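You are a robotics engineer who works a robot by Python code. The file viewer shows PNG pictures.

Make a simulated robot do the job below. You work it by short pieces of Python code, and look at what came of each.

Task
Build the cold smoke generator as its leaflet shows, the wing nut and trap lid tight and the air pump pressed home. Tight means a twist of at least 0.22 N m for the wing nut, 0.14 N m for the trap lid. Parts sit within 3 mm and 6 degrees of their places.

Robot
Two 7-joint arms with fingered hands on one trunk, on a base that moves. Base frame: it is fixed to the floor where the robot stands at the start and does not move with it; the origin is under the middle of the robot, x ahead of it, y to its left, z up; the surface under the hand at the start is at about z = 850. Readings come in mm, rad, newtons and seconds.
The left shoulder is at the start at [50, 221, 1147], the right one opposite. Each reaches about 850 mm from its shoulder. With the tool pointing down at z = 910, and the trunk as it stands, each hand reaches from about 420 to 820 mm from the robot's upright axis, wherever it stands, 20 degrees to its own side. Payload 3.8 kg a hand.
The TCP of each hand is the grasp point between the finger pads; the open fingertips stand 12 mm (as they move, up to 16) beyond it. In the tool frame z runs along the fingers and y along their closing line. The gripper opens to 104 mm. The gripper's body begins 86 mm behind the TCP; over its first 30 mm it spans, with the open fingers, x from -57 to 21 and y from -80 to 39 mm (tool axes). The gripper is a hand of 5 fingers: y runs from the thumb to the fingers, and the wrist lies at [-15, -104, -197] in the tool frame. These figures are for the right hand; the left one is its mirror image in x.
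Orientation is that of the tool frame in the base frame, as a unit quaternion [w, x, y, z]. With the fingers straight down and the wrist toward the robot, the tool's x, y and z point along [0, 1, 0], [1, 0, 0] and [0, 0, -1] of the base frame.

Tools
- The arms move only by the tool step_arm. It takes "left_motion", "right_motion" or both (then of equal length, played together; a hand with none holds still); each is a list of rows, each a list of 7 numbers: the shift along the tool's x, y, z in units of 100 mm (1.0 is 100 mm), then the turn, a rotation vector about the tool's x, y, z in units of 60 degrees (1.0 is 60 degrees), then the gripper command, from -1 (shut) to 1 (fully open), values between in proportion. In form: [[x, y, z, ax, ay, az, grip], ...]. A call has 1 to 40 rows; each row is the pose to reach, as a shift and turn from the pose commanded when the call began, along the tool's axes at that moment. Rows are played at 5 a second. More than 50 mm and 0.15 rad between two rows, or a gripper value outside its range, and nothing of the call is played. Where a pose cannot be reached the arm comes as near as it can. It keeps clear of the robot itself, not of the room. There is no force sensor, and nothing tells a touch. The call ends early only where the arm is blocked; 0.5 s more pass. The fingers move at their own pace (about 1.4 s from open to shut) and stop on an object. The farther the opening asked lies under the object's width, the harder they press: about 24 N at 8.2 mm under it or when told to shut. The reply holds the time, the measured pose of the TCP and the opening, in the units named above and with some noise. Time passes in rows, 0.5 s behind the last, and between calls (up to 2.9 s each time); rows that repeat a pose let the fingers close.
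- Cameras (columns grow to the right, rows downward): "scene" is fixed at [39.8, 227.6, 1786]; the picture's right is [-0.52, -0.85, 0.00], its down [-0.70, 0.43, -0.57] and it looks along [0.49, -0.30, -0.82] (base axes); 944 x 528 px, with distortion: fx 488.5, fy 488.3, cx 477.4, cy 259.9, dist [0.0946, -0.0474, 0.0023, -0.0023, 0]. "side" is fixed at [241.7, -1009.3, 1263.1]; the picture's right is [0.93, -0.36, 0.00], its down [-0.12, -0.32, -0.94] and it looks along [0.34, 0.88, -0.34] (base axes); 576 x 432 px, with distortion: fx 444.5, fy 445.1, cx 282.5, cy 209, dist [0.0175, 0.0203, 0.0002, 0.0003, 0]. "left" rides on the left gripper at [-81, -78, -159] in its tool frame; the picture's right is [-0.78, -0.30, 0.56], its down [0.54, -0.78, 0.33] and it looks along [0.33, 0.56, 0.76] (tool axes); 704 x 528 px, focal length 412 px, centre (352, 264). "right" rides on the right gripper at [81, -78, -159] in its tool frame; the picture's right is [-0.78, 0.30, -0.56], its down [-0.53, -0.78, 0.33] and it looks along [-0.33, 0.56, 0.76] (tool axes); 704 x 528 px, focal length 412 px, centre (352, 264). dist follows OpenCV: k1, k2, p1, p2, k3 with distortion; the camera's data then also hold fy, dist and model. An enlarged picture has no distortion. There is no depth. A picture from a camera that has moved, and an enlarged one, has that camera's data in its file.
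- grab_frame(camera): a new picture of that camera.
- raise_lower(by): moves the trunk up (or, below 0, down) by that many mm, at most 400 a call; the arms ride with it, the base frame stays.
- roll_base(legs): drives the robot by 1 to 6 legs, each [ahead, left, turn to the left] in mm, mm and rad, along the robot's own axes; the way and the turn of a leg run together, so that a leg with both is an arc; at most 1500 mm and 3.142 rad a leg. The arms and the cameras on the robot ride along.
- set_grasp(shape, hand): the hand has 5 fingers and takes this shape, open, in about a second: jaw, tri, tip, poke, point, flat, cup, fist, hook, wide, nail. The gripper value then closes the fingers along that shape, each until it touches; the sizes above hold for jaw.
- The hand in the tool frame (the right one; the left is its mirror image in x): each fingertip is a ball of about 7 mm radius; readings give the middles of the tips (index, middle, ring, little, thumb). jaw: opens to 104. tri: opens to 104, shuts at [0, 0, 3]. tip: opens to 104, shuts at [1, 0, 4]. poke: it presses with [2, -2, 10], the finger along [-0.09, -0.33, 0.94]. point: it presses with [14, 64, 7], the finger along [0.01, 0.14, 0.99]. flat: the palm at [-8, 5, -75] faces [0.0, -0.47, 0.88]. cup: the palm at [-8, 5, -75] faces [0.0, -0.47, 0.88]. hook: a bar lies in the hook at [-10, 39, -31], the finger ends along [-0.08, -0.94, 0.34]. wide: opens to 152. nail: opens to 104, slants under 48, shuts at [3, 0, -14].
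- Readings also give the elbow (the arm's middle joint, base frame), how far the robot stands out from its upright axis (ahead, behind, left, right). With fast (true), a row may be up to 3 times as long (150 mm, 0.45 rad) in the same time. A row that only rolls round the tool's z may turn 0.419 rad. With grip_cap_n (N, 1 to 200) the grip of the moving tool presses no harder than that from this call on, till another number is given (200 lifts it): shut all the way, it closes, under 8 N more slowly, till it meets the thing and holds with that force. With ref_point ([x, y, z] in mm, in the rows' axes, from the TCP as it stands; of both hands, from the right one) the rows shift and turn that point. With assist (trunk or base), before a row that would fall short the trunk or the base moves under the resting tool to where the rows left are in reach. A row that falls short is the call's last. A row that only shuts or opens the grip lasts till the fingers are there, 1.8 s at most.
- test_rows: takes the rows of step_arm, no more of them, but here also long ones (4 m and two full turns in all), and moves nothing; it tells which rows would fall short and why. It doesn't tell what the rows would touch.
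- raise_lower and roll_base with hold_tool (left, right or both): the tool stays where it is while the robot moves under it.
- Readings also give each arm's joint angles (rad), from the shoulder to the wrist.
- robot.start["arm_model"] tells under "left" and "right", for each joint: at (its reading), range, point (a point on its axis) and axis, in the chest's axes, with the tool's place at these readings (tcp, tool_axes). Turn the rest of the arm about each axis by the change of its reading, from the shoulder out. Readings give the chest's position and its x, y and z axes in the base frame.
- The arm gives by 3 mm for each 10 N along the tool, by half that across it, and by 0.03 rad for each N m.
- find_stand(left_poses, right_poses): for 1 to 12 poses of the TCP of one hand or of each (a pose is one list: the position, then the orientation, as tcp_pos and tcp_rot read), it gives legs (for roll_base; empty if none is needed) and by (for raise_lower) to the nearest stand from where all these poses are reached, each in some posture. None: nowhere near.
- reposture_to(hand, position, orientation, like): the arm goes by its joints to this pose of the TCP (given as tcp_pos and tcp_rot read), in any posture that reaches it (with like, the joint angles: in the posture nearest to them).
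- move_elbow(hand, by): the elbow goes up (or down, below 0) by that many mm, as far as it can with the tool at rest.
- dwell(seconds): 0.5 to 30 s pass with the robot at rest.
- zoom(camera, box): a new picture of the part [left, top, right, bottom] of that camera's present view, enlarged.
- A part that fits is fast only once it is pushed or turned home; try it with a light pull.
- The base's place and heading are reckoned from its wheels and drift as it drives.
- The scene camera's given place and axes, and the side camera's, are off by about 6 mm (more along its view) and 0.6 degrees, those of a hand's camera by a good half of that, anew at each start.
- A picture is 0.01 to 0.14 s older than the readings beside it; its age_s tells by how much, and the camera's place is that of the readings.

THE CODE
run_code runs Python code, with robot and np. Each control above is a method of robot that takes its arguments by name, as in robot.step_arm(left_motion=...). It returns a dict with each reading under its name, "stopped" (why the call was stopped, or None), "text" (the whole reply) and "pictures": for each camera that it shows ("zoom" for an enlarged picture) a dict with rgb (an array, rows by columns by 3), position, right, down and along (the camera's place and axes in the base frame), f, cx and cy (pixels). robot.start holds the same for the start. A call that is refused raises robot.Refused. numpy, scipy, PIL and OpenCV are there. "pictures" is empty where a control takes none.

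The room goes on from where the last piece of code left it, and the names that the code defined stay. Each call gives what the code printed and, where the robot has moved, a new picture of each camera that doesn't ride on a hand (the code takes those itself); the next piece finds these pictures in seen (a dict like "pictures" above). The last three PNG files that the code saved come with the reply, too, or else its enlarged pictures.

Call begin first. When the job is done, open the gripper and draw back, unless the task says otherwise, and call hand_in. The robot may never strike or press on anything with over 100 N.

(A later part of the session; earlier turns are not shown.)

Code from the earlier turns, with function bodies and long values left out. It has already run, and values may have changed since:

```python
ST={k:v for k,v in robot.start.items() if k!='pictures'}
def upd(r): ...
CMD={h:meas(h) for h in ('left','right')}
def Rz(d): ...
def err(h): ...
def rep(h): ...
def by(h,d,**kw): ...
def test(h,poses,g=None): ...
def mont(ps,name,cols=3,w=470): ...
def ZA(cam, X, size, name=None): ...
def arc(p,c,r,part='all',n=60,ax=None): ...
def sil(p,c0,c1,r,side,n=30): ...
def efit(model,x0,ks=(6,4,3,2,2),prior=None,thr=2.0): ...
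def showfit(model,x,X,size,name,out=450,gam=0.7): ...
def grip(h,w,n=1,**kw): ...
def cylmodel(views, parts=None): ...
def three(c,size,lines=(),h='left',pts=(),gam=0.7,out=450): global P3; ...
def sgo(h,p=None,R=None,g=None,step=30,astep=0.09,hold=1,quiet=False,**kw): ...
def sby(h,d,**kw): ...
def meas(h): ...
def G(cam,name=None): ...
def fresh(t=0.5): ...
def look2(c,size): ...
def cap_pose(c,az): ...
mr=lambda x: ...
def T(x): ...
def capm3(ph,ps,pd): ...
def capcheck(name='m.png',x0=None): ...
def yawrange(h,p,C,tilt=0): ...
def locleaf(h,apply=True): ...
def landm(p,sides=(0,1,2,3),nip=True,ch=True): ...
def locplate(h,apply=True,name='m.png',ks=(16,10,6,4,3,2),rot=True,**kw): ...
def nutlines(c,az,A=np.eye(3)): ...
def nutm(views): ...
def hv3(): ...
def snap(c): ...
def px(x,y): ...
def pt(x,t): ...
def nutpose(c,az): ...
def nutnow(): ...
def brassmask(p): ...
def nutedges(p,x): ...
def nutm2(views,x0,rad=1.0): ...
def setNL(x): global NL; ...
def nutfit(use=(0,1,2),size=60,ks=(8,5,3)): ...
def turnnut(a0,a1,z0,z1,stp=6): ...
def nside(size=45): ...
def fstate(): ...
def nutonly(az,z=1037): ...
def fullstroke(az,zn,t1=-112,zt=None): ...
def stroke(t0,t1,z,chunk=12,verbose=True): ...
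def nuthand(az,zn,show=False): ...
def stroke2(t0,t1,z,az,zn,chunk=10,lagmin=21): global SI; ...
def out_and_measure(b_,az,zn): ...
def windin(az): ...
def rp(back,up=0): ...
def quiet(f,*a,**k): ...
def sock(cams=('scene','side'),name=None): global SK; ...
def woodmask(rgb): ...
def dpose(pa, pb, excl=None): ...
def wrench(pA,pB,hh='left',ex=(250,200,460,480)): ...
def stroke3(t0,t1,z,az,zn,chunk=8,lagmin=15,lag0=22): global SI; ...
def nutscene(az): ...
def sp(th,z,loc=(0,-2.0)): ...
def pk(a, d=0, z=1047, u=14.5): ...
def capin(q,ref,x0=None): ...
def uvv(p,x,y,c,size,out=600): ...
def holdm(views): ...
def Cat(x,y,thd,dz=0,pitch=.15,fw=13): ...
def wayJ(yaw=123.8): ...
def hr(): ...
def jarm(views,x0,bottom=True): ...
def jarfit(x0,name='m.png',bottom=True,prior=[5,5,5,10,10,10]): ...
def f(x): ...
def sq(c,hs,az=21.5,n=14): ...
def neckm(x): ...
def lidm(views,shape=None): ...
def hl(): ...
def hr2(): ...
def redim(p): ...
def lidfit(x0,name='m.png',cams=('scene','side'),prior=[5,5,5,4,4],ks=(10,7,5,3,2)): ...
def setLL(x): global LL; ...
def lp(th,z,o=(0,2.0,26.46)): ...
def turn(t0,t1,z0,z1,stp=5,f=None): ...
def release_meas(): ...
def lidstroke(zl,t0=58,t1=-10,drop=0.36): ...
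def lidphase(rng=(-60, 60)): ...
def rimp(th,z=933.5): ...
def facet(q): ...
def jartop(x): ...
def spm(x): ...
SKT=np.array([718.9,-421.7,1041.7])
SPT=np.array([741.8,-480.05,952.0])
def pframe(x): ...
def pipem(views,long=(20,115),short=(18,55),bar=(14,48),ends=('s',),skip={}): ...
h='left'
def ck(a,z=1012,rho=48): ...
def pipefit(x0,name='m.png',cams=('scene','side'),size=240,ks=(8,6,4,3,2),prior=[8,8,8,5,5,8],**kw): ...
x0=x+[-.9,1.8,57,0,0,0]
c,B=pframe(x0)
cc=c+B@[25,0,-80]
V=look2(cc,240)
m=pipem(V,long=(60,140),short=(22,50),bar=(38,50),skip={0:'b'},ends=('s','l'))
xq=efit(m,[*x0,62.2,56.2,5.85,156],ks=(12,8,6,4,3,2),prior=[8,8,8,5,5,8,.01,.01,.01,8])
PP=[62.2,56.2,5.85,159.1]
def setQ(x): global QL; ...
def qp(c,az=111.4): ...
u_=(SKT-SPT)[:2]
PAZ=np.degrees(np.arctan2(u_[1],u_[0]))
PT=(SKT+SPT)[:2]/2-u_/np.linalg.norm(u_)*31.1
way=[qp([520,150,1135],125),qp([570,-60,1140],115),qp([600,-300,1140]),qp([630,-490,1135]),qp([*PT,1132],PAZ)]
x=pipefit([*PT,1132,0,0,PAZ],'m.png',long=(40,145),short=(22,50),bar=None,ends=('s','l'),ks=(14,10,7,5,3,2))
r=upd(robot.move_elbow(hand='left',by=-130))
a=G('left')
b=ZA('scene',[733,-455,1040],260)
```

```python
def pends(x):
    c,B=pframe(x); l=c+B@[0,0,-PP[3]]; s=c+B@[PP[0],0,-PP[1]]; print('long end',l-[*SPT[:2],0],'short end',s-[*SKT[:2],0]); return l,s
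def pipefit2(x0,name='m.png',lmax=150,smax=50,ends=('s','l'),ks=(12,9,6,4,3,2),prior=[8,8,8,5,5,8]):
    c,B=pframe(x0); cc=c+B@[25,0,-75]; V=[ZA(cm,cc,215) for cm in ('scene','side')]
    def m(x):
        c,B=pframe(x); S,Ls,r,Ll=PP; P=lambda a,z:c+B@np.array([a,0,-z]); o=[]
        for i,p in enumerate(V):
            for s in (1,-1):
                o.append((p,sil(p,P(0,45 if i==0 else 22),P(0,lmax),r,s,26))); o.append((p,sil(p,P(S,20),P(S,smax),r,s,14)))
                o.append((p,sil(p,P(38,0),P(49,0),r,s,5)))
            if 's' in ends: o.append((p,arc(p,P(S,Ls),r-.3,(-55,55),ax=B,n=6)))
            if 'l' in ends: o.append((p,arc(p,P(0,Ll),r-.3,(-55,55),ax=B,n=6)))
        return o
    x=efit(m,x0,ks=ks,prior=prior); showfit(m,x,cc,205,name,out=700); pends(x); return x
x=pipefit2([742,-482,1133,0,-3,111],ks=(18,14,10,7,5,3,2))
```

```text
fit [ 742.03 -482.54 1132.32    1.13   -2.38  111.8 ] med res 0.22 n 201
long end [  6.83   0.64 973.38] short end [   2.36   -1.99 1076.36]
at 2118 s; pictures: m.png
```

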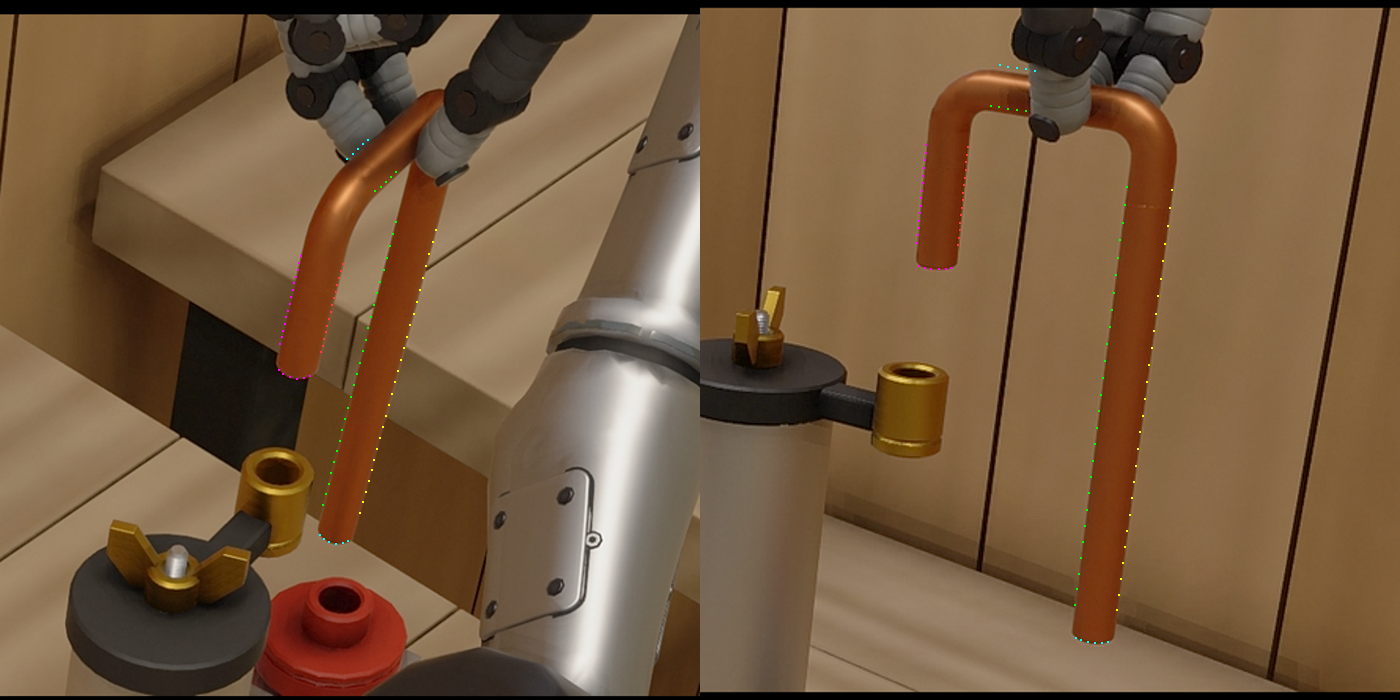

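```python
setQ(x); sgo(h,*qp([*PT,1119],PAZ),step=4,hold=2); fresh(1); x=pipefit2([*PT,1119,0,0,PAZ],name=None)
setQ(x); sgo(h,*qp([*PT,1115.5],PAZ),step=2,hold=2); fresh(1); x=pipefit2([*PT,1115.5,0,0,PAZ],lmax=145); print(ST['left_elbow'])
```

```text
left pos [ 732.8  -458.03 1121.9 ] err [-1.61  1.2   1.86] [-0.23 -0.18  0.22] w 8.4 t 2120.0
fit [ 741.3  -478.94 1118.93    0.18    1.19  112.24] med res 0.24 n 207
long end [ -3.81   1.61 959.86] short end [  -2.3     0.51 1063.41]
left pos [ 735.8  -458.22 1118.4 ] err [0.72 1.79 1.99] [-0.19 -0.15  0.05] w 7.6 t 2122.2
fit [ 741.87 -478.45 1114.97   -0.05   -0.98  109.94] med res 0.25 n 198
long end [  2.78   1.47 955.89] short end [   2.72    1.68 1058.37]
[460.9, -230.6, 1193.1]
at 2123 s; pictures: scene, side, m.png
```

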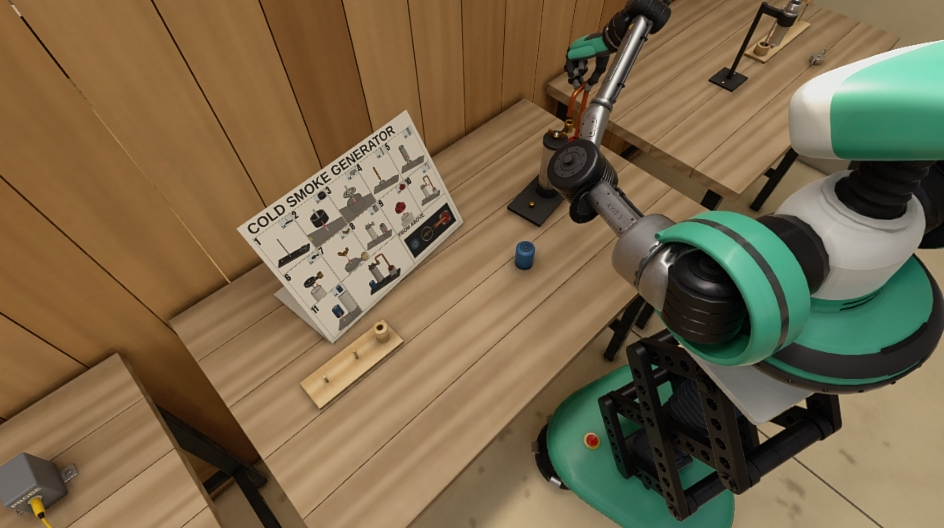

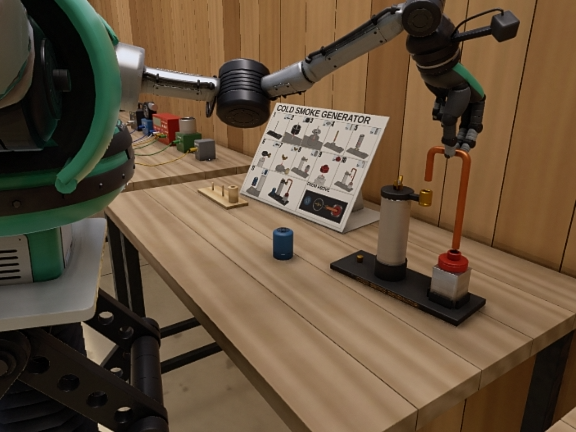

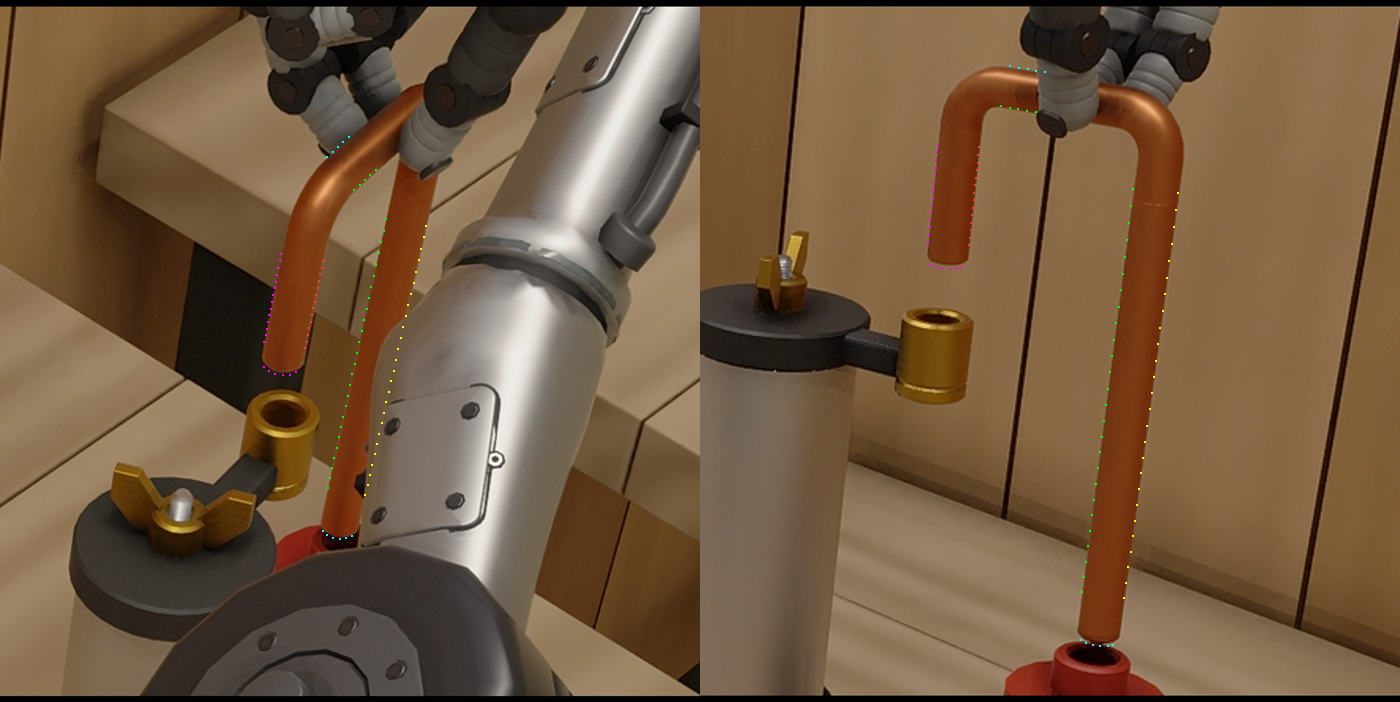

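```python
r=upd(robot.move_elbow(hand='left',by=-70)); print(ST['left_elbow'])
for i in range(3):
    fresh(1); x=quiet(pipefit2,x,name='m.png',lmax=145); pends(x); print(x[3:])
for i in range(3):
    by(h,[0,0,0.5*(-1)**i],quiet=True); x=quiet(pipefit2,x,name='m.png',lmax=145); pends(x); print(x[3:])
```

```text
[426.4, -306.0, 1133.2]
long end [  2.76   1.64 956.08] short end [   2.8     1.74 1058.64]
[  0.03  -0.97 109.85]
long end [  2.74   1.57 956.01] short end [   2.8     1.71 1058.55]
[  0.    -0.95 109.87]
long end [  2.66   1.57 956.84] short end [   2.8     1.66 1059.42]
[  0.05  -0.94 109.79]
long end [  2.67   1.48 955.94] short end [   2.69    1.61 1058.48]
[ -0.02  -0.9  109.98]
long end [  3.54  -4.06 956.75] short end [   3.43   -0.8  1057.41]
[ -1.7   -1.18 109.64]
long end [  1.51   0.15 957.32] short end [   1.65    0.63 1059.69]
[ -0.39  -0.36 110.83]
at 2129 s; pictures: scene, side, m.png
```

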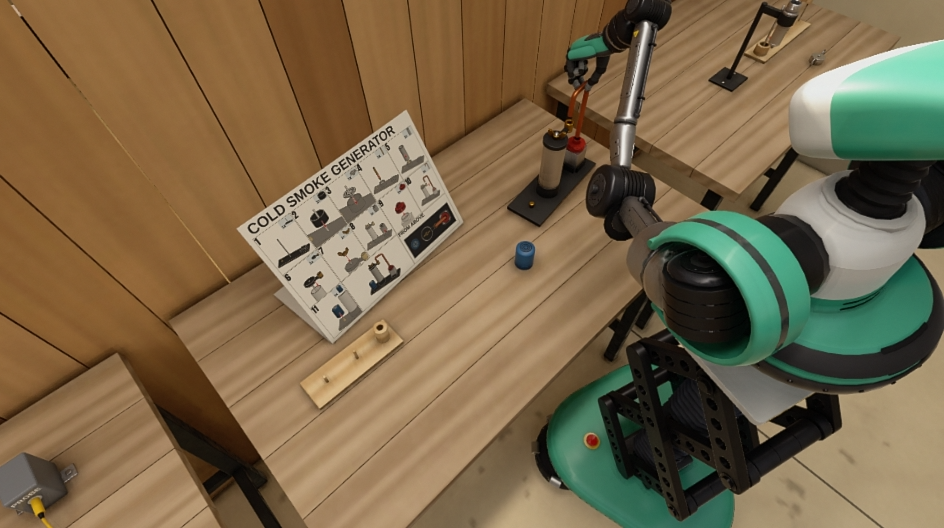

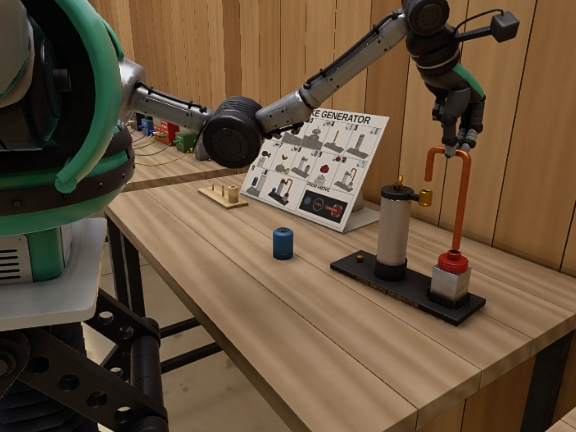

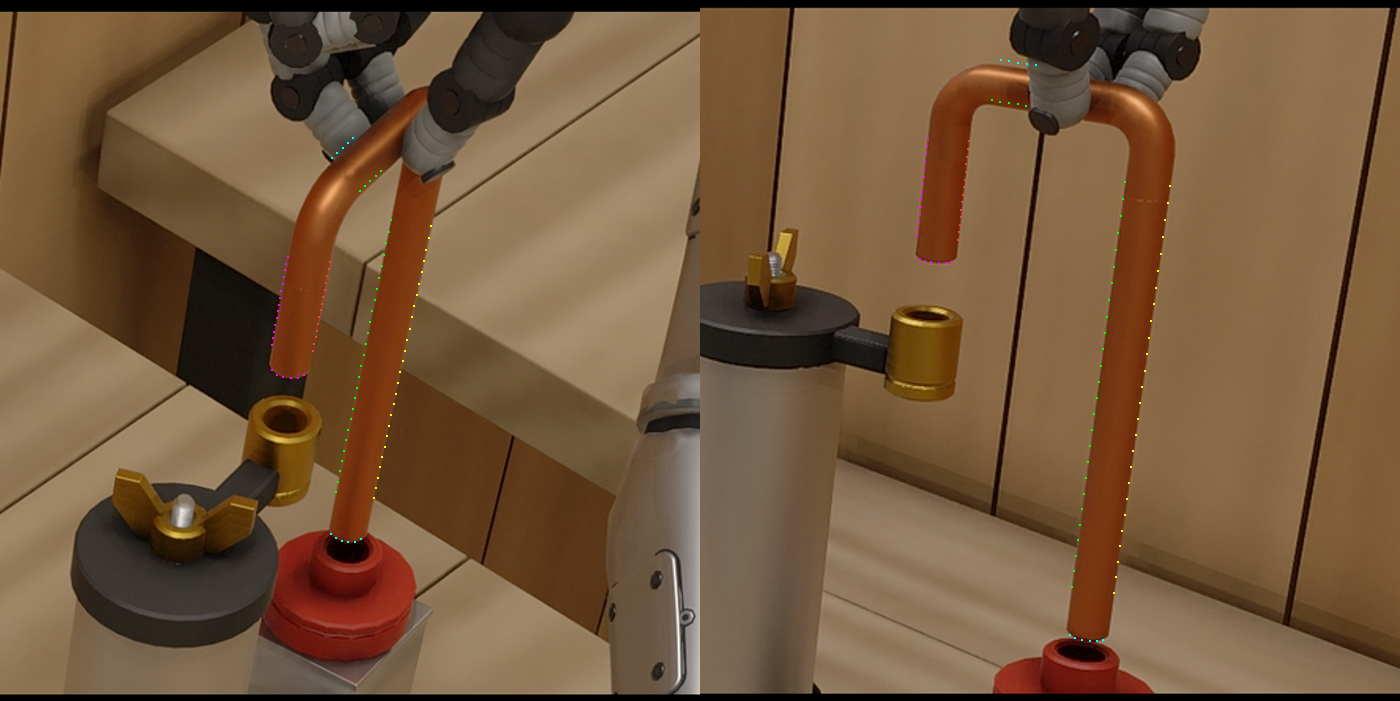

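```python
for i in range(10):
    l,s=quiet(pends,x); d=SPT[:2]-l[:2]; 
    if np.linalg.norm(d)<1.1 and l[2]<954.6:
        by(h,[d[0]*.5,d[1]*.5,-(l[2]-947.5)],step=3,hold=1); x=quiet(pipefit2,x+[0,0,-(l[2]-947.5),0,0,0],name='m.png',lmax=140,ends=('s',)); pends(x); print('entered?',x); break
    dz=953.6-l[2]
    by(h,[d[0],d[1],dz],step=3,hold=1,quiet=True); x=quiet(pipefit2,x+[d[0],d[1],dz,0,0,0],name='m.png',lmax=145); pends(x)
```

```text
long end [ -0.47   0.17 954.23] short end [  -0.04    0.71 1056.63]
left pos [ 732.11 -460.13 1108.1 ] err [-1.7   0.12  1.64] [-0.13 -0.06  0.05] w 6.8 t 2131.1
long end [ -0.73  -0.69 945.25] short end [  -0.07    0.14 1047.53]
entered? [ 739.78 -479.53 1104.34   -0.43   -0.46  110.13]
at 2131 s; pictures: scene, side, m.png
```

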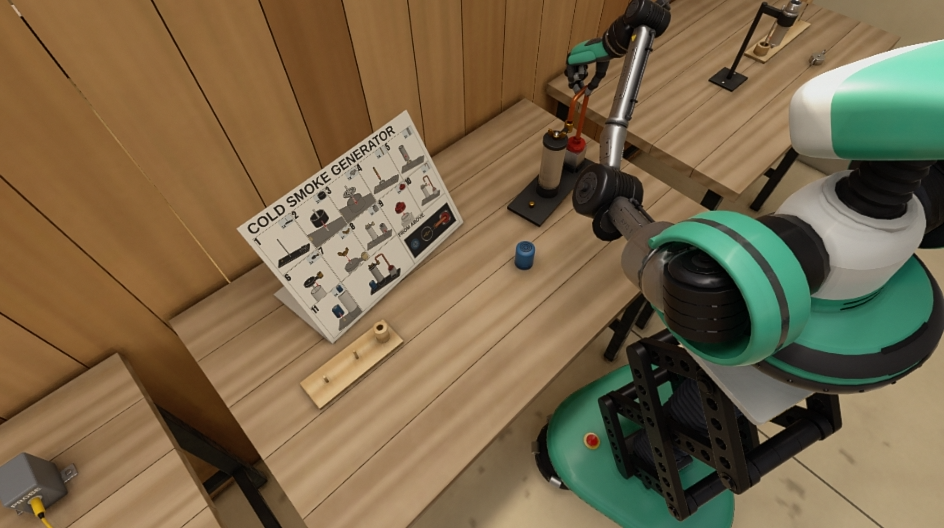

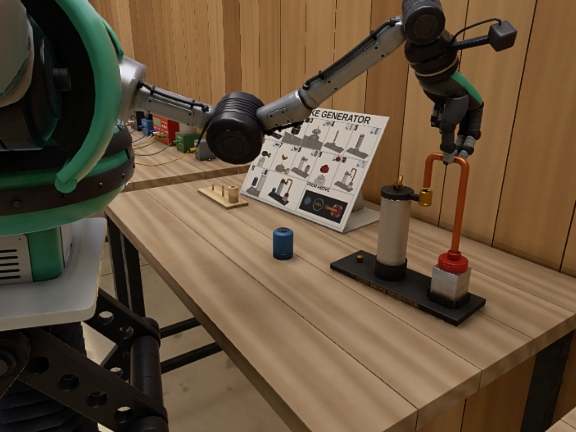

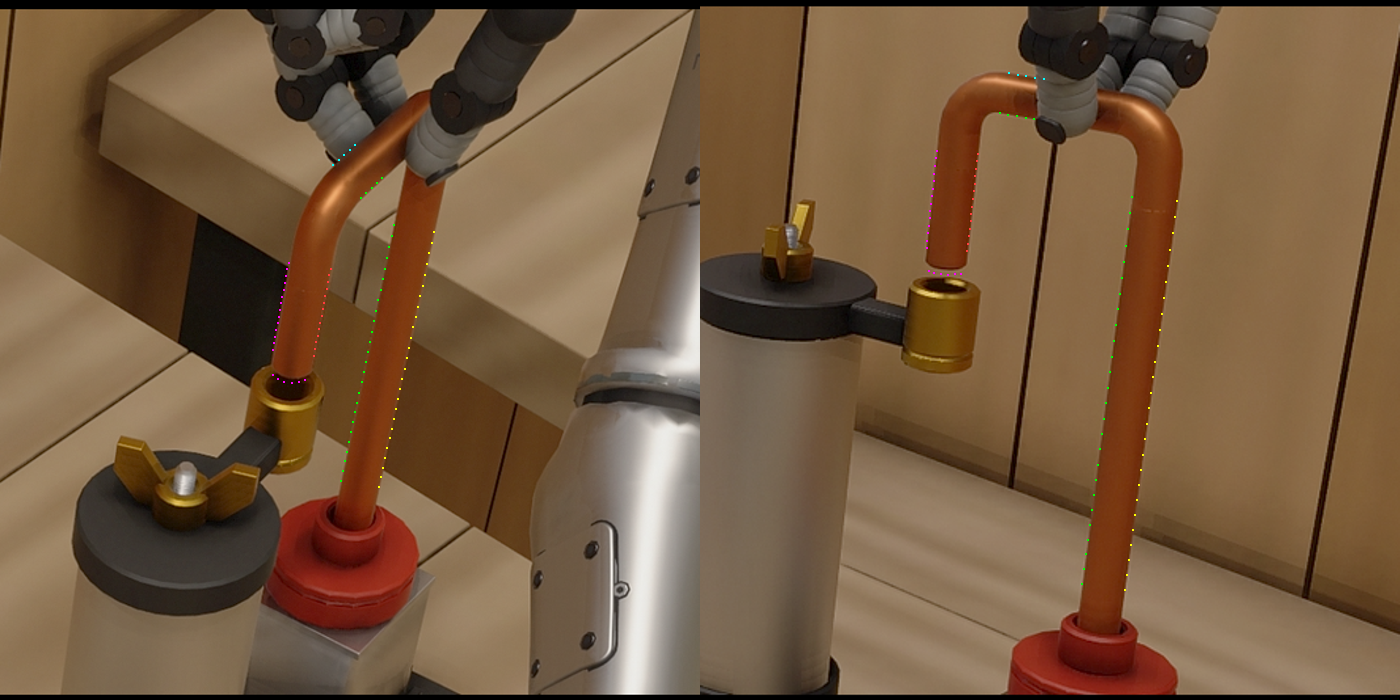

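```python
h='left'; rep(h)
x=pipefit2(x,'m.png',lmax=145,smax=50,ends=('s',))
a=three(SKT+np.array([0,0,3]),50); mont(a,'n.png',3,450)
```

```text
left pos [ 732.11 -460.13 1108.1 ] err [-1.7   0.12  1.64] [-0.13 -0.06  0.05] w 6.8 t 2131.1
fit [ 739.76 -479.54 1104.47   -0.43   -0.48  110.17] med res 0.24 n 188
long end [ -0.72  -0.7  945.38] short end [  -0.13    0.12 1047.65]
at 2131 s; pictures: m.png, n.png
```

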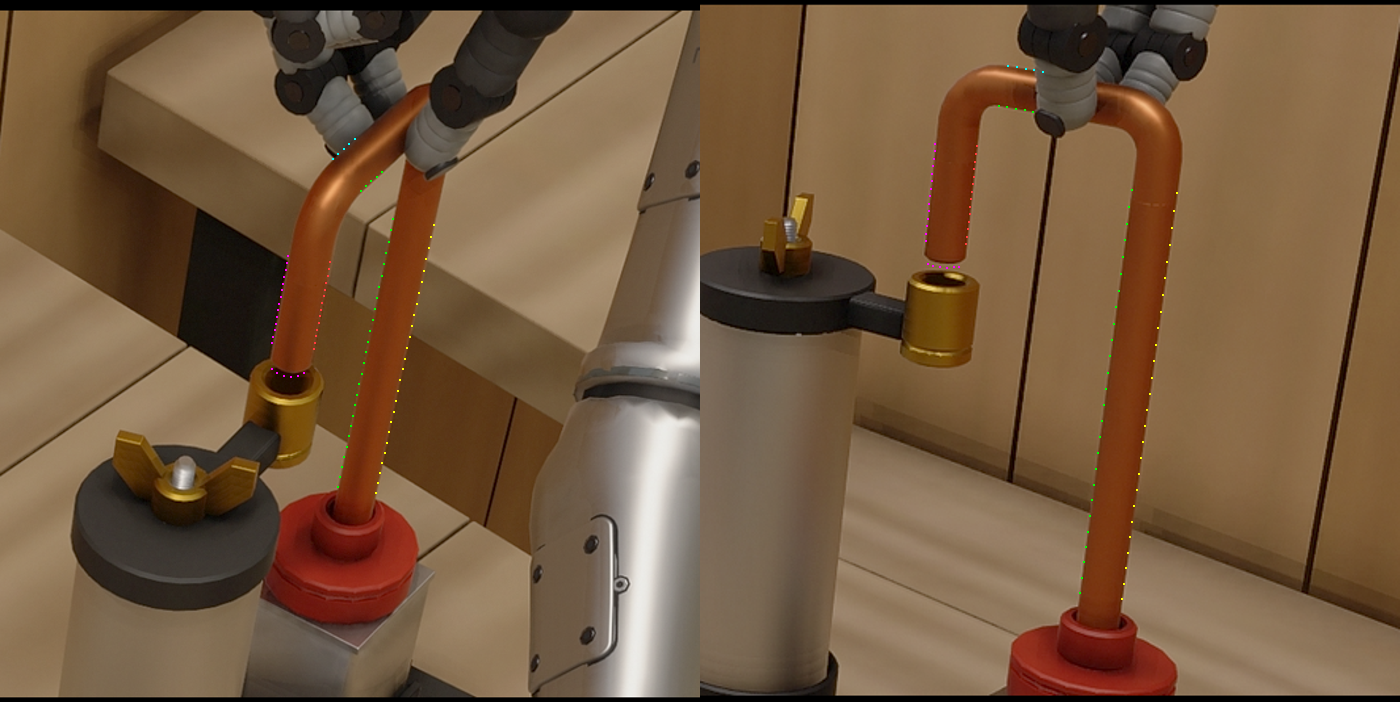

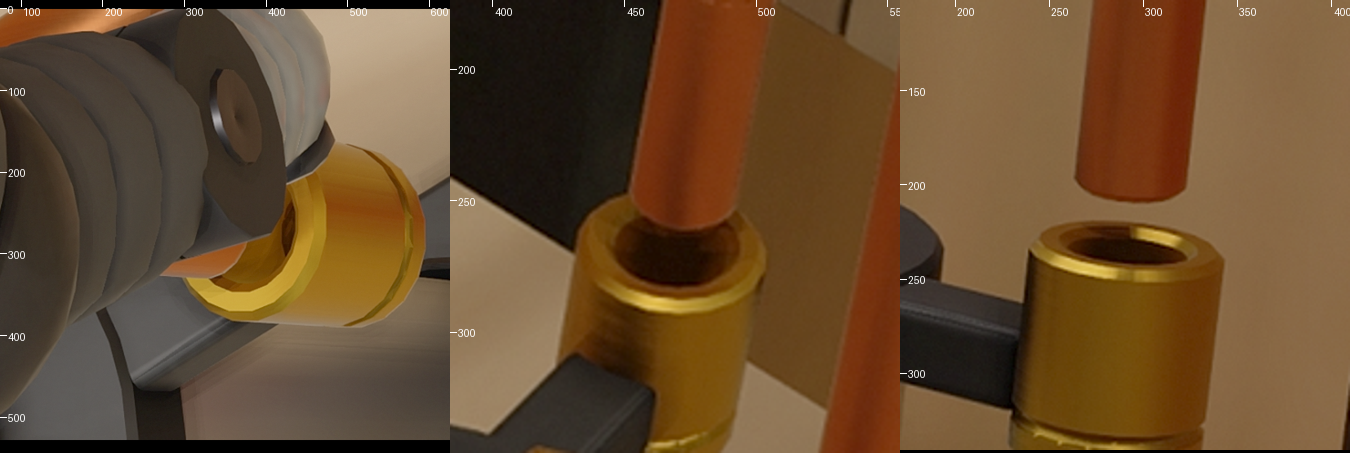

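```python
for i in range(7):
    sby(h,[0,0,-2],step=3,hold=1)
    if err(h)[0][2]>3.8: break
x[2]=meas(h)[0][2]-3.6
x=pipefit2(x,'m.png',lmax=130,smax=42,ends=())
```

```text
left pos [ 732.61 -459.73 1106.5 ] err [-1.2   0.52  2.04] [-0.22  0.01 -0.11] w 7.8 t 2132.3
left pos [ 733.5  -457.72 1103.3 ] err [-0.3   2.52  0.84] [-0.06  0.04 -0.11] w 6.6 t 2133.1
left pos [ 733.31 -459.52 1101.9 ] err [-0.5   0.72  1.44] [-0.13 -0.06 -0.11] w 7.2 t 2133.8
left pos [ 732.51 -459.33 1099.7 ] err [-1.3   0.92  1.24] [-0.13 -0.06 -0.11] w 7.2 t 2134.8
left pos [ 734.61 -459.32 1098.4 ] err [0.8  0.92 1.94] [-0.15  0.1  -0.11] w 7.2 t 2135.6
left pos [ 734.1  -458.52 1095.9 ] err [0.3  1.72 1.44] [-0.15  0.1   0.05] w 7.2 t 2136.3
left pos [ 733.01 -460.03 1095.5 ] err [-0.8   0.22  3.04] [-0.15  0.1   0.05] w 7.2 t 2137.1
fit [ 740.37 -479.2  1090.34   -0.36   -0.79  110.87] med res 0.22 n 185
long end [  0.76  -0.15 931.26] short end [   0.09    0.27 1033.47]
at 2137 s; pictures: scene, side, m.png
```

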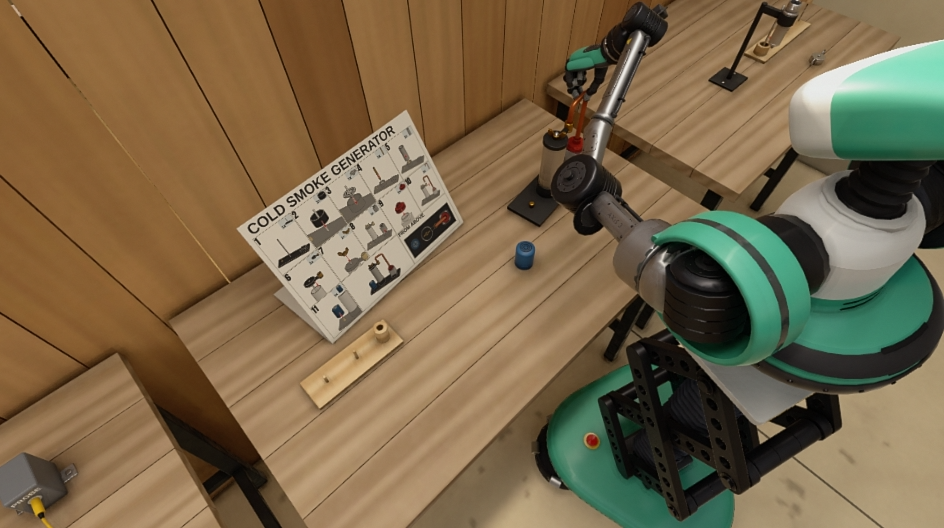

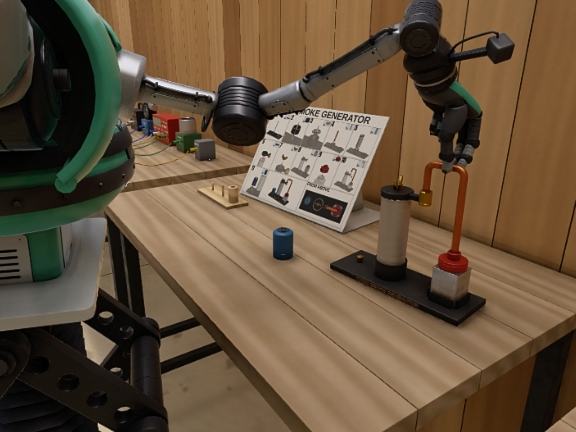

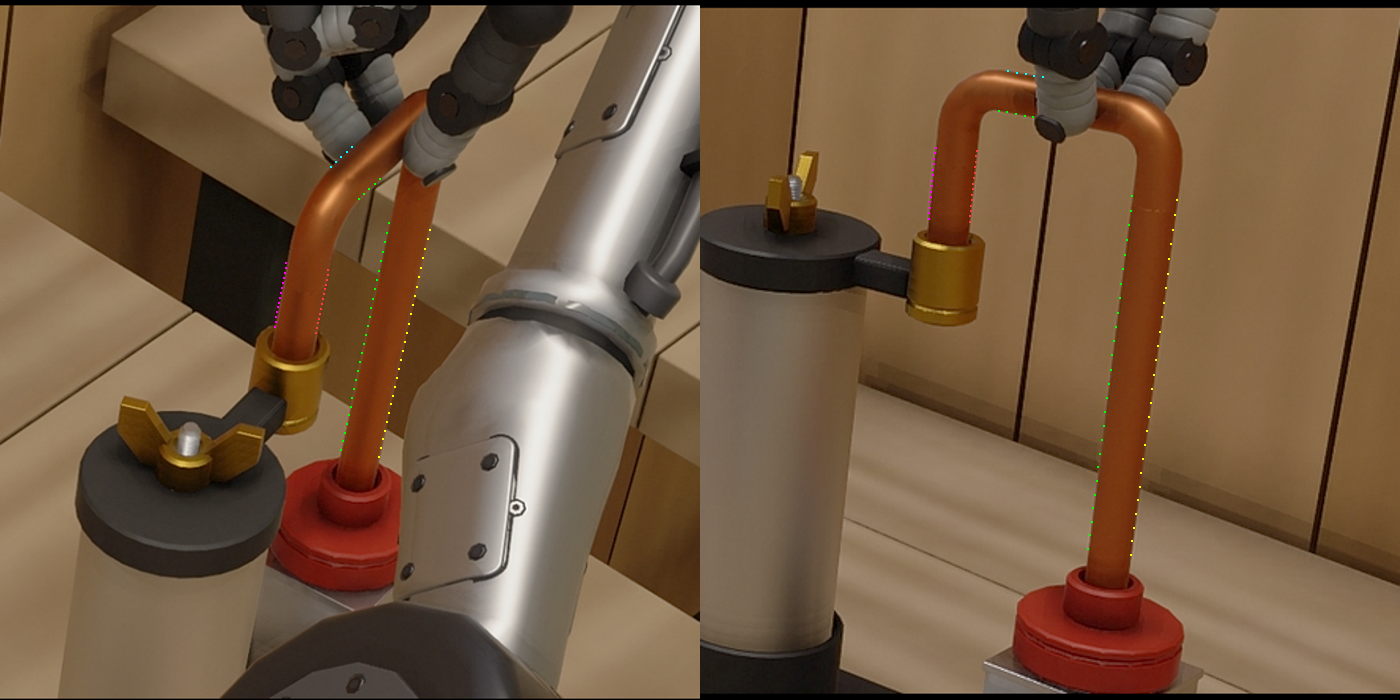

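```python
for i in range(9):
    sby(h,[0,0,-2],step=3,hold=1)
    if err(h)[0][2]>3.8: break
x[2]=meas(h)[0][2]-3.6
x=pipefit2(x,'m.png',lmax=115,smax=30,ends=())
print(CMD[h][0],ST['left_elbow'] if 'left_elbow' in ST else [k for k in ST])
```

```text
left pos [ 733.71 -460.42 1092.6 ] err [-0.09 -0.18  2.14] [-0.22  0.01 -0.11] w 7.0 t 2137.9
left pos [ 733.61 -460.02 1090.9 ] err [-0.2   0.22  2.44] [-0.22  0.01  0.05] w 6.2 t 2138.8
left pos [ 732.61 -459.73 1088.9 ] err [-1.2   0.52  2.44] [-0.22  0.01  0.05] w 6.4 t 2139.7
left pos [ 733.41 -459.72 1086.1 ] err [-0.4   0.52  1.64] [-0.22  0.01  0.05] w 6.3 t 2140.8
left pos [ 733.41 -459.32 1083.5 ] err [-0.4   0.92  1.04] [-0.22  0.01  0.05] w 6.9 t 2141.9
left pos [ 734.91 -460.62 1082.  ] err [ 1.11 -0.37  1.54] [-0.22  0.01  0.05] w 6.9 t 2143.2
left pos [ 732.61 -460.93 1080.8 ] err [-1.19 -0.68  2.34] [-0.29 -0.08  0.05] w 6.8 t 2143.9
left pos [ 732.31 -461.03 1080.4 ] err [-1.49 -0.78  3.94] [-0.35 -0.17 -0.11] w 6.9 t 2144.6
fit [ 740.06 -480.49 1076.77    0.88   -0.49  110.35] med res 0.24 n 185
long end [ -0.39   2.02 917.69] short end [   0.01    0.39 1021.29]
[ 733.8  -460.24 1076.46] [454.2, -234.4, 1151.6]
at 2145 s; pictures: scene, side, m.png
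```

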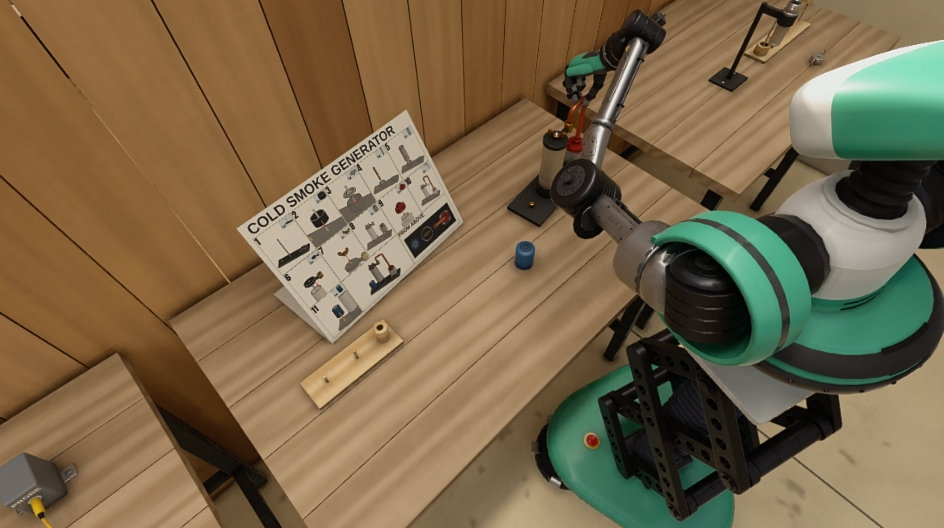

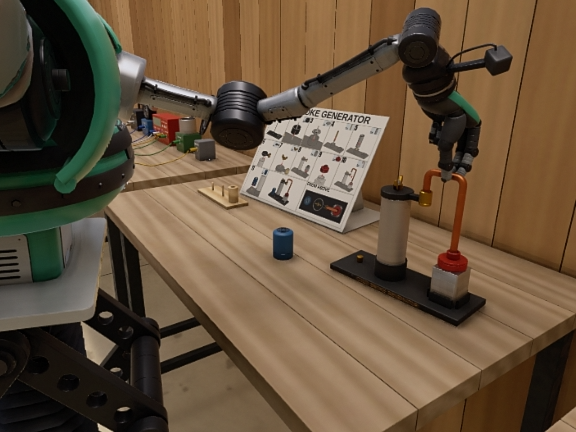

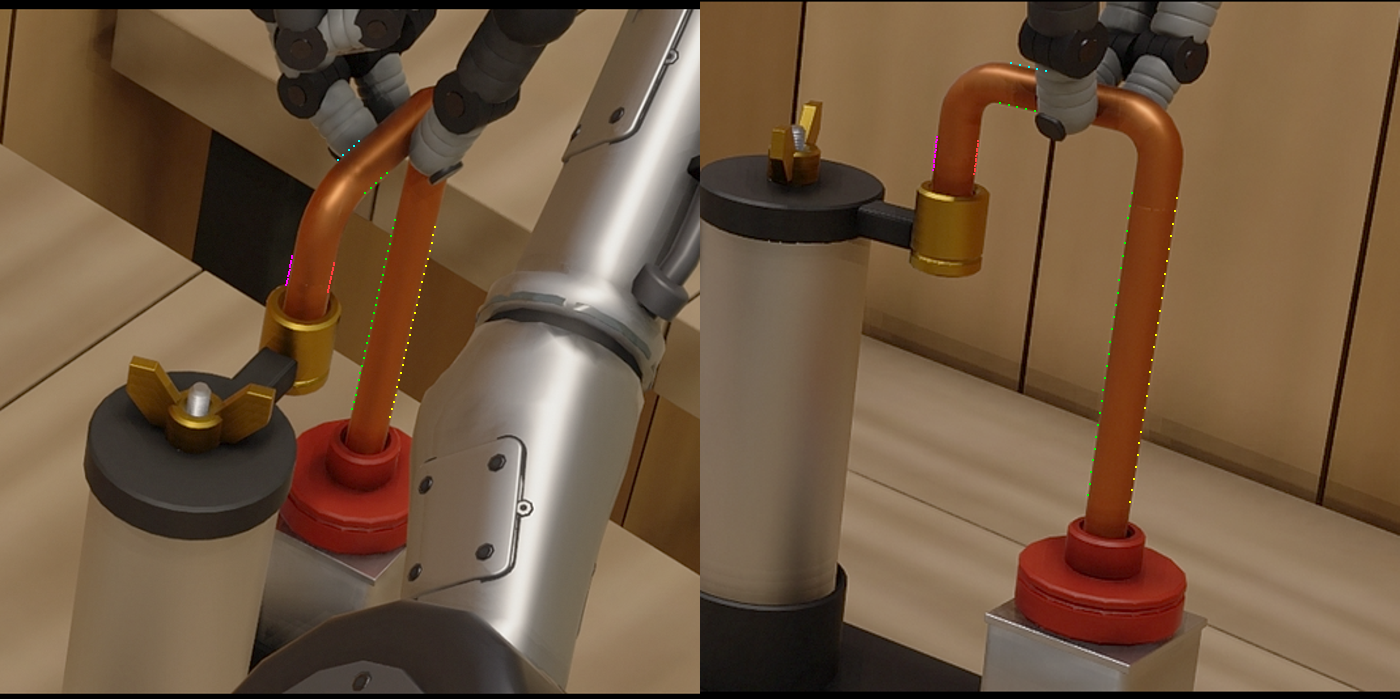

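```python
sby(h,[0,0,-2.5],step=3,hold=2)
x=pipefit2(x,'m.png',lmax=115,smax=30,ends=())
sby(h,[0,0,4],step=3,hold=2)
x=pipefit2(x,'m.png',lmax=115,smax=30,ends=())
r=robot.zoom(camera='scene',box=[355,165,465,300]); 
from PIL import Image
Image.fromarray(r['pictures']['zoom']['rgb']).save('n.png')
```

```text
left pos [ 732.11 -461.93 1079.2 ] err [-1.69 -1.68  5.24] [-0.26 -0.24 -0.11] w 7.0 t 2145.9
fit [ 740.09 -481.75 1075.27    2.29   -0.28  110.25] med res 0.24 n 186
long end [ -0.94   4.64 916.3 ] short end [  -0.07    0.5  1021.34]
left pos [ 732.51 -459.33 1080.2 ] err [-1.3   0.92  2.24] [-0.22  0.01  0.05] w 7.1 t 2147.1
fit [ 740.51 -480.38 1076.63    0.97   -0.34  110.61] med res 0.23 n 185
long end [ -0.34   2.36 917.55] short end [   0.05    0.48 1021.29]
at 2147 s; pictures: scene, side, m.png, n.png
```

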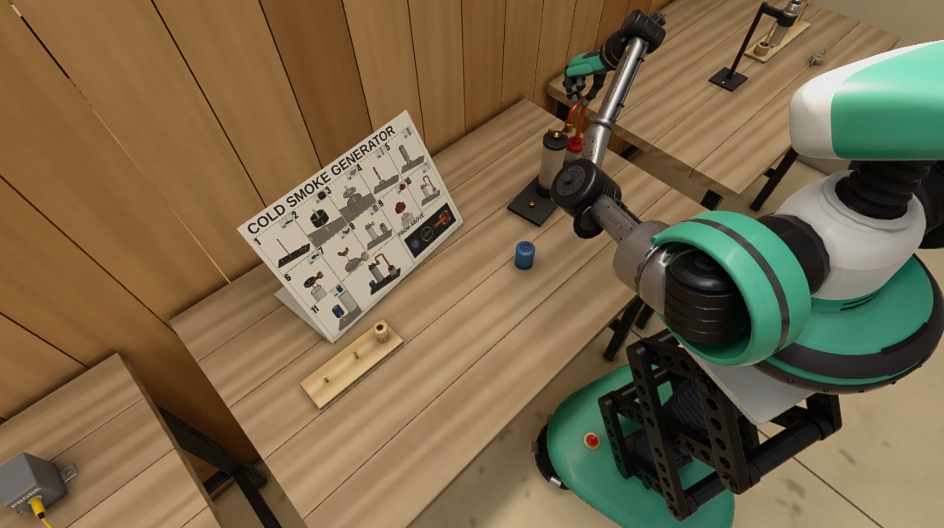

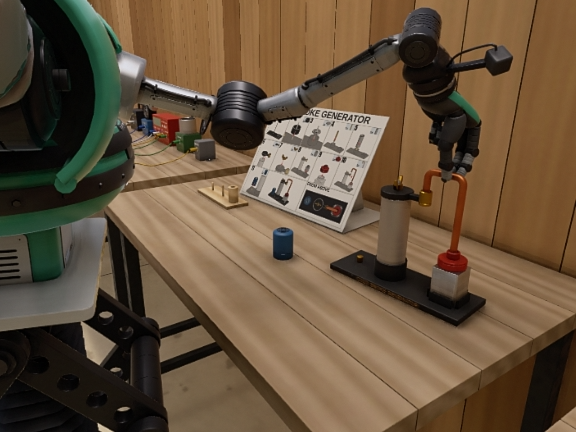

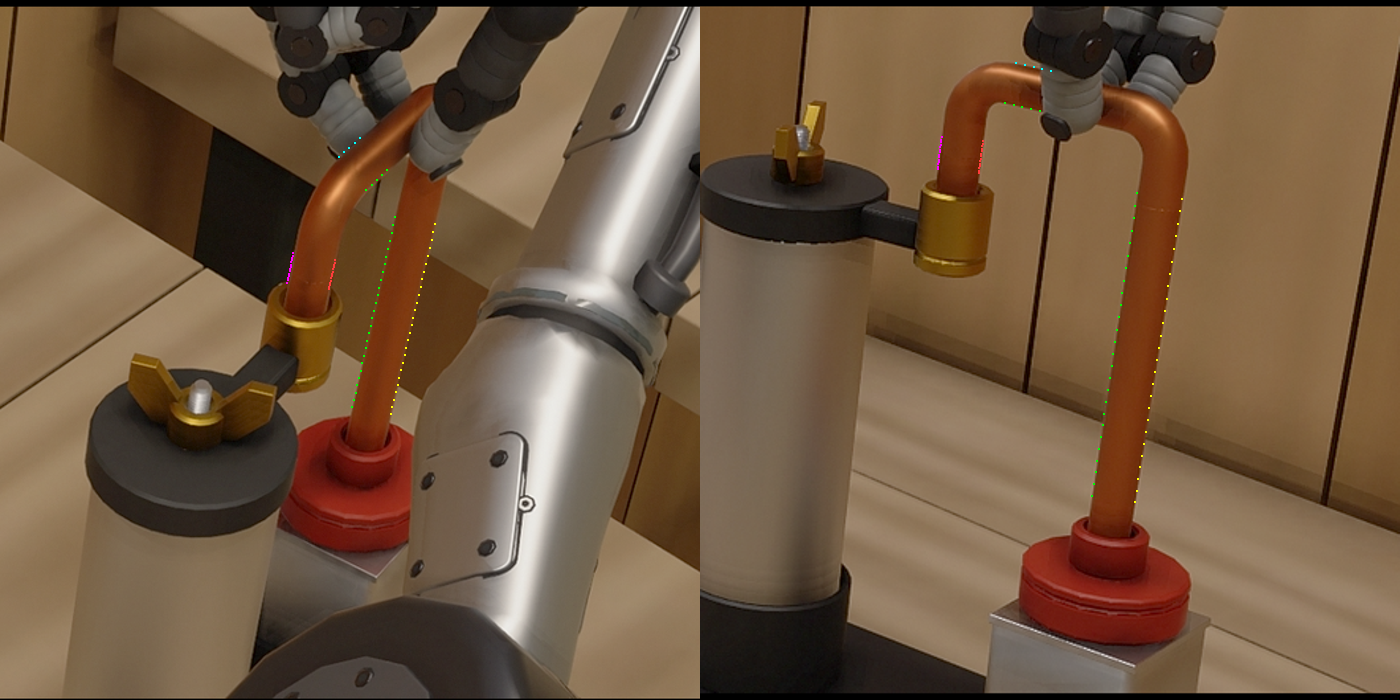

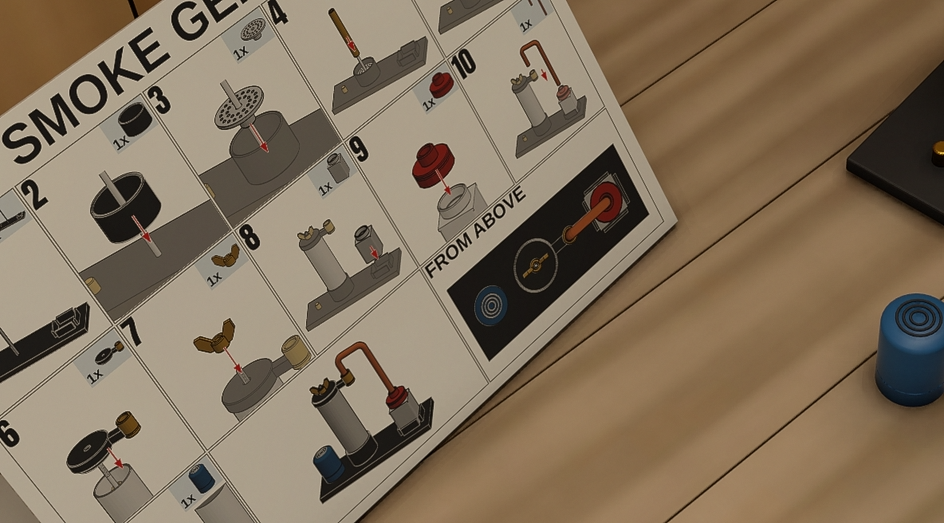

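```python
grip(h,14,n=2); grip(h,36,n=2)
sby(h,[0,0,60],step=15,hold=1)
x=pipefit2(x,'m.png',lmax=115,smax=30,ends=())
print(ST['left_elbow'],ST['left_joints'] if 'left_joints' in ST else list(ST))
```

```text
left w 16.8 [[-8.0, 14.1, 4.0], [8.8, 14.0, 3.9], [24.7, -6.4, -58.4], [36.6, -7.5, -63.8], [-0.2, -14.7, 2.0]]
left w 37.8 [[-9.6, 24.9, 4.7], [8.7, 25.1, 4.4], [24.8, -6.4, -56.2], [36.0, -9.1, -60.8], [0.3, -25.5, 2.0]]
left pos [ 733.21 -460.12 1140.4 ] err [-0.6   0.12  2.44] [-0.06  0.04 -0.11] w 37.6 t 2151.4
fit [ 741.67 -480.45 1076.87    0.32    0.18  111.11] med res 0.23 n 167
long end [ -0.63   0.5  917.77] short end [   0.2    -0.41 1021.07]
[467.1, -224.5, 1211.4] ['stopped', 'text', 'clock', 'left_tcp_pos', 'left_tcp_rot', 'left_gripper_width', 'left_shape', 'left_fingertips', 'left_joint angles', 'left_elbow', 'right_tcp_pos', 'right_tcp_rot', 'right_gripper_width', 'right_shape', 'right_fingertips', 'right_joint angles', 'right_elbow', 'trunk travel left (down, up)', 'robot x, y, heading', 'stands out', 'chest position', 'chest axes', 'arm_model', "left joints allow a turn about the tool's z of", "right joints allow a turn about the tool's z of", 'right hand out of reach, approached as far as the arm can']
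at 2151 s; pictures: scene, side, m.png
```

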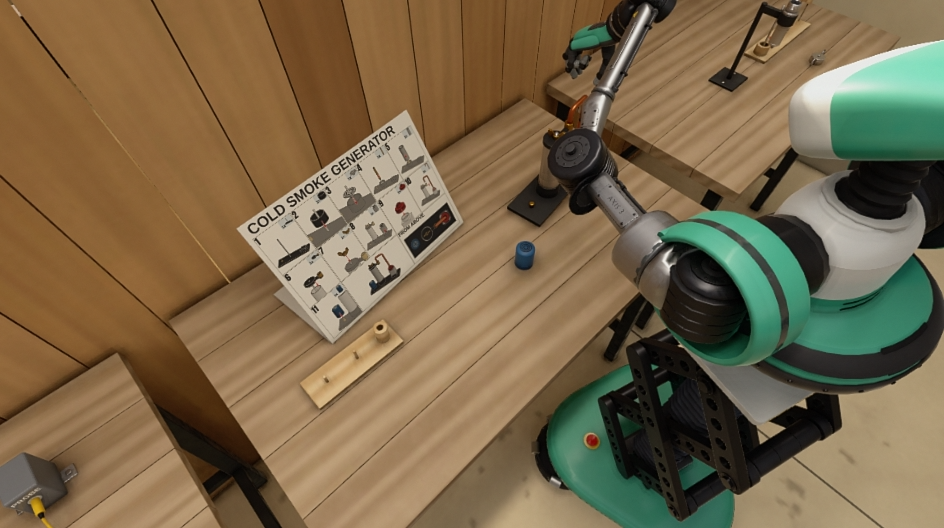

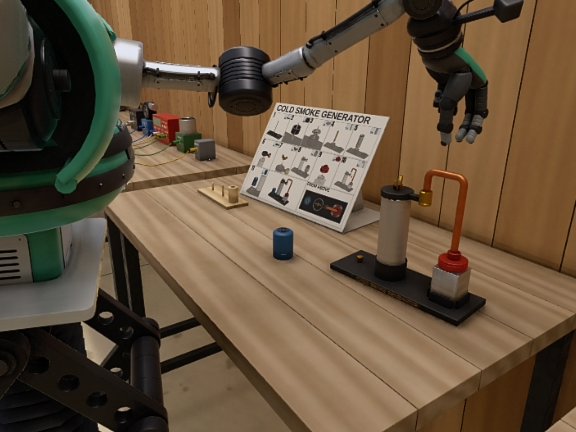

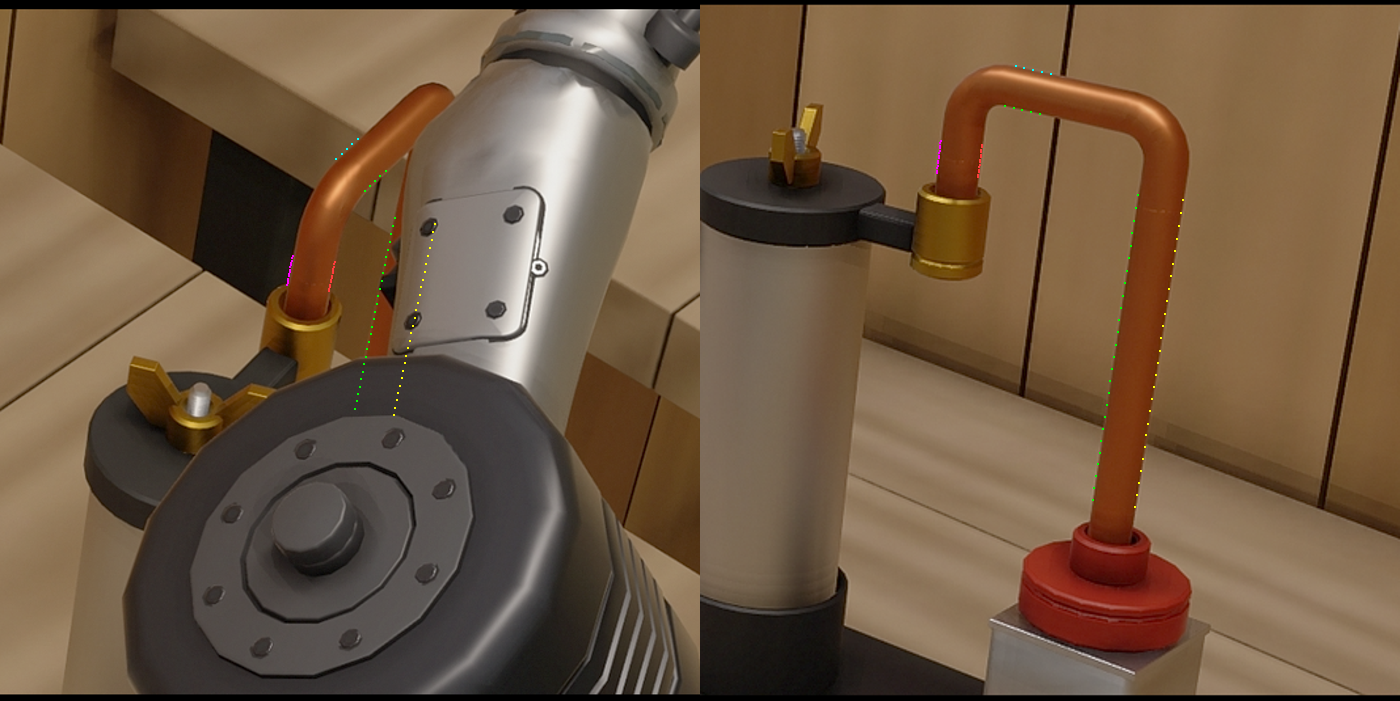

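```python
c=np.array([548,-197,880.]); V=look2(c,110)
m=cylmodel(V); xp=efit(m,[548,-197,903,20,53],ks=(12,9,6,4,3,2)); showfit(m,xp,c,100,'m.png',out=600)
NIP=np.array([672.6,-303.2,876.3]); V=look2(NIP-[0,0,5],50)
m=cylmodel(V); xn=efit(m,[672.6,-303.2,876.3,5.4,10],ks=(6,4,3,2)); showfit(m,xn,NIP-[0,0,5],45,'n.png',out=600)
r=robot.zoom(camera='scene',box=[295,275,395,335]); Image.fromarray(r['pictures']['zoom']['rgb']).save('o.png')
print(CMD[h][1], ST['left_joint angles'])
```

```text
code16:18: RuntimeWarning: invalid value encountered in sqrt
  w=d*r/D+side*np.cross(a,d)*np.sqrt(1-(r/D)**2); return seg(c0+w*r,c1+w*r,n)
fit [ 546.76 -197.43  904.86   21.73   55.13] med res 0.27 n 298
fit [ 672.5  -302.88  876.03    5.5     9.64] med res 0.42 n 267
[[-0.31  0.95 -0.02]
 [ 0.95  0.31  0.01]
 [ 0.02 -0.02 -1.  ]] [1.463, 0.012, -1.004, 1.166, 0.527, -1.826, 1.154]
at 2151 s; pictures: m.png, n.png, o.png
```

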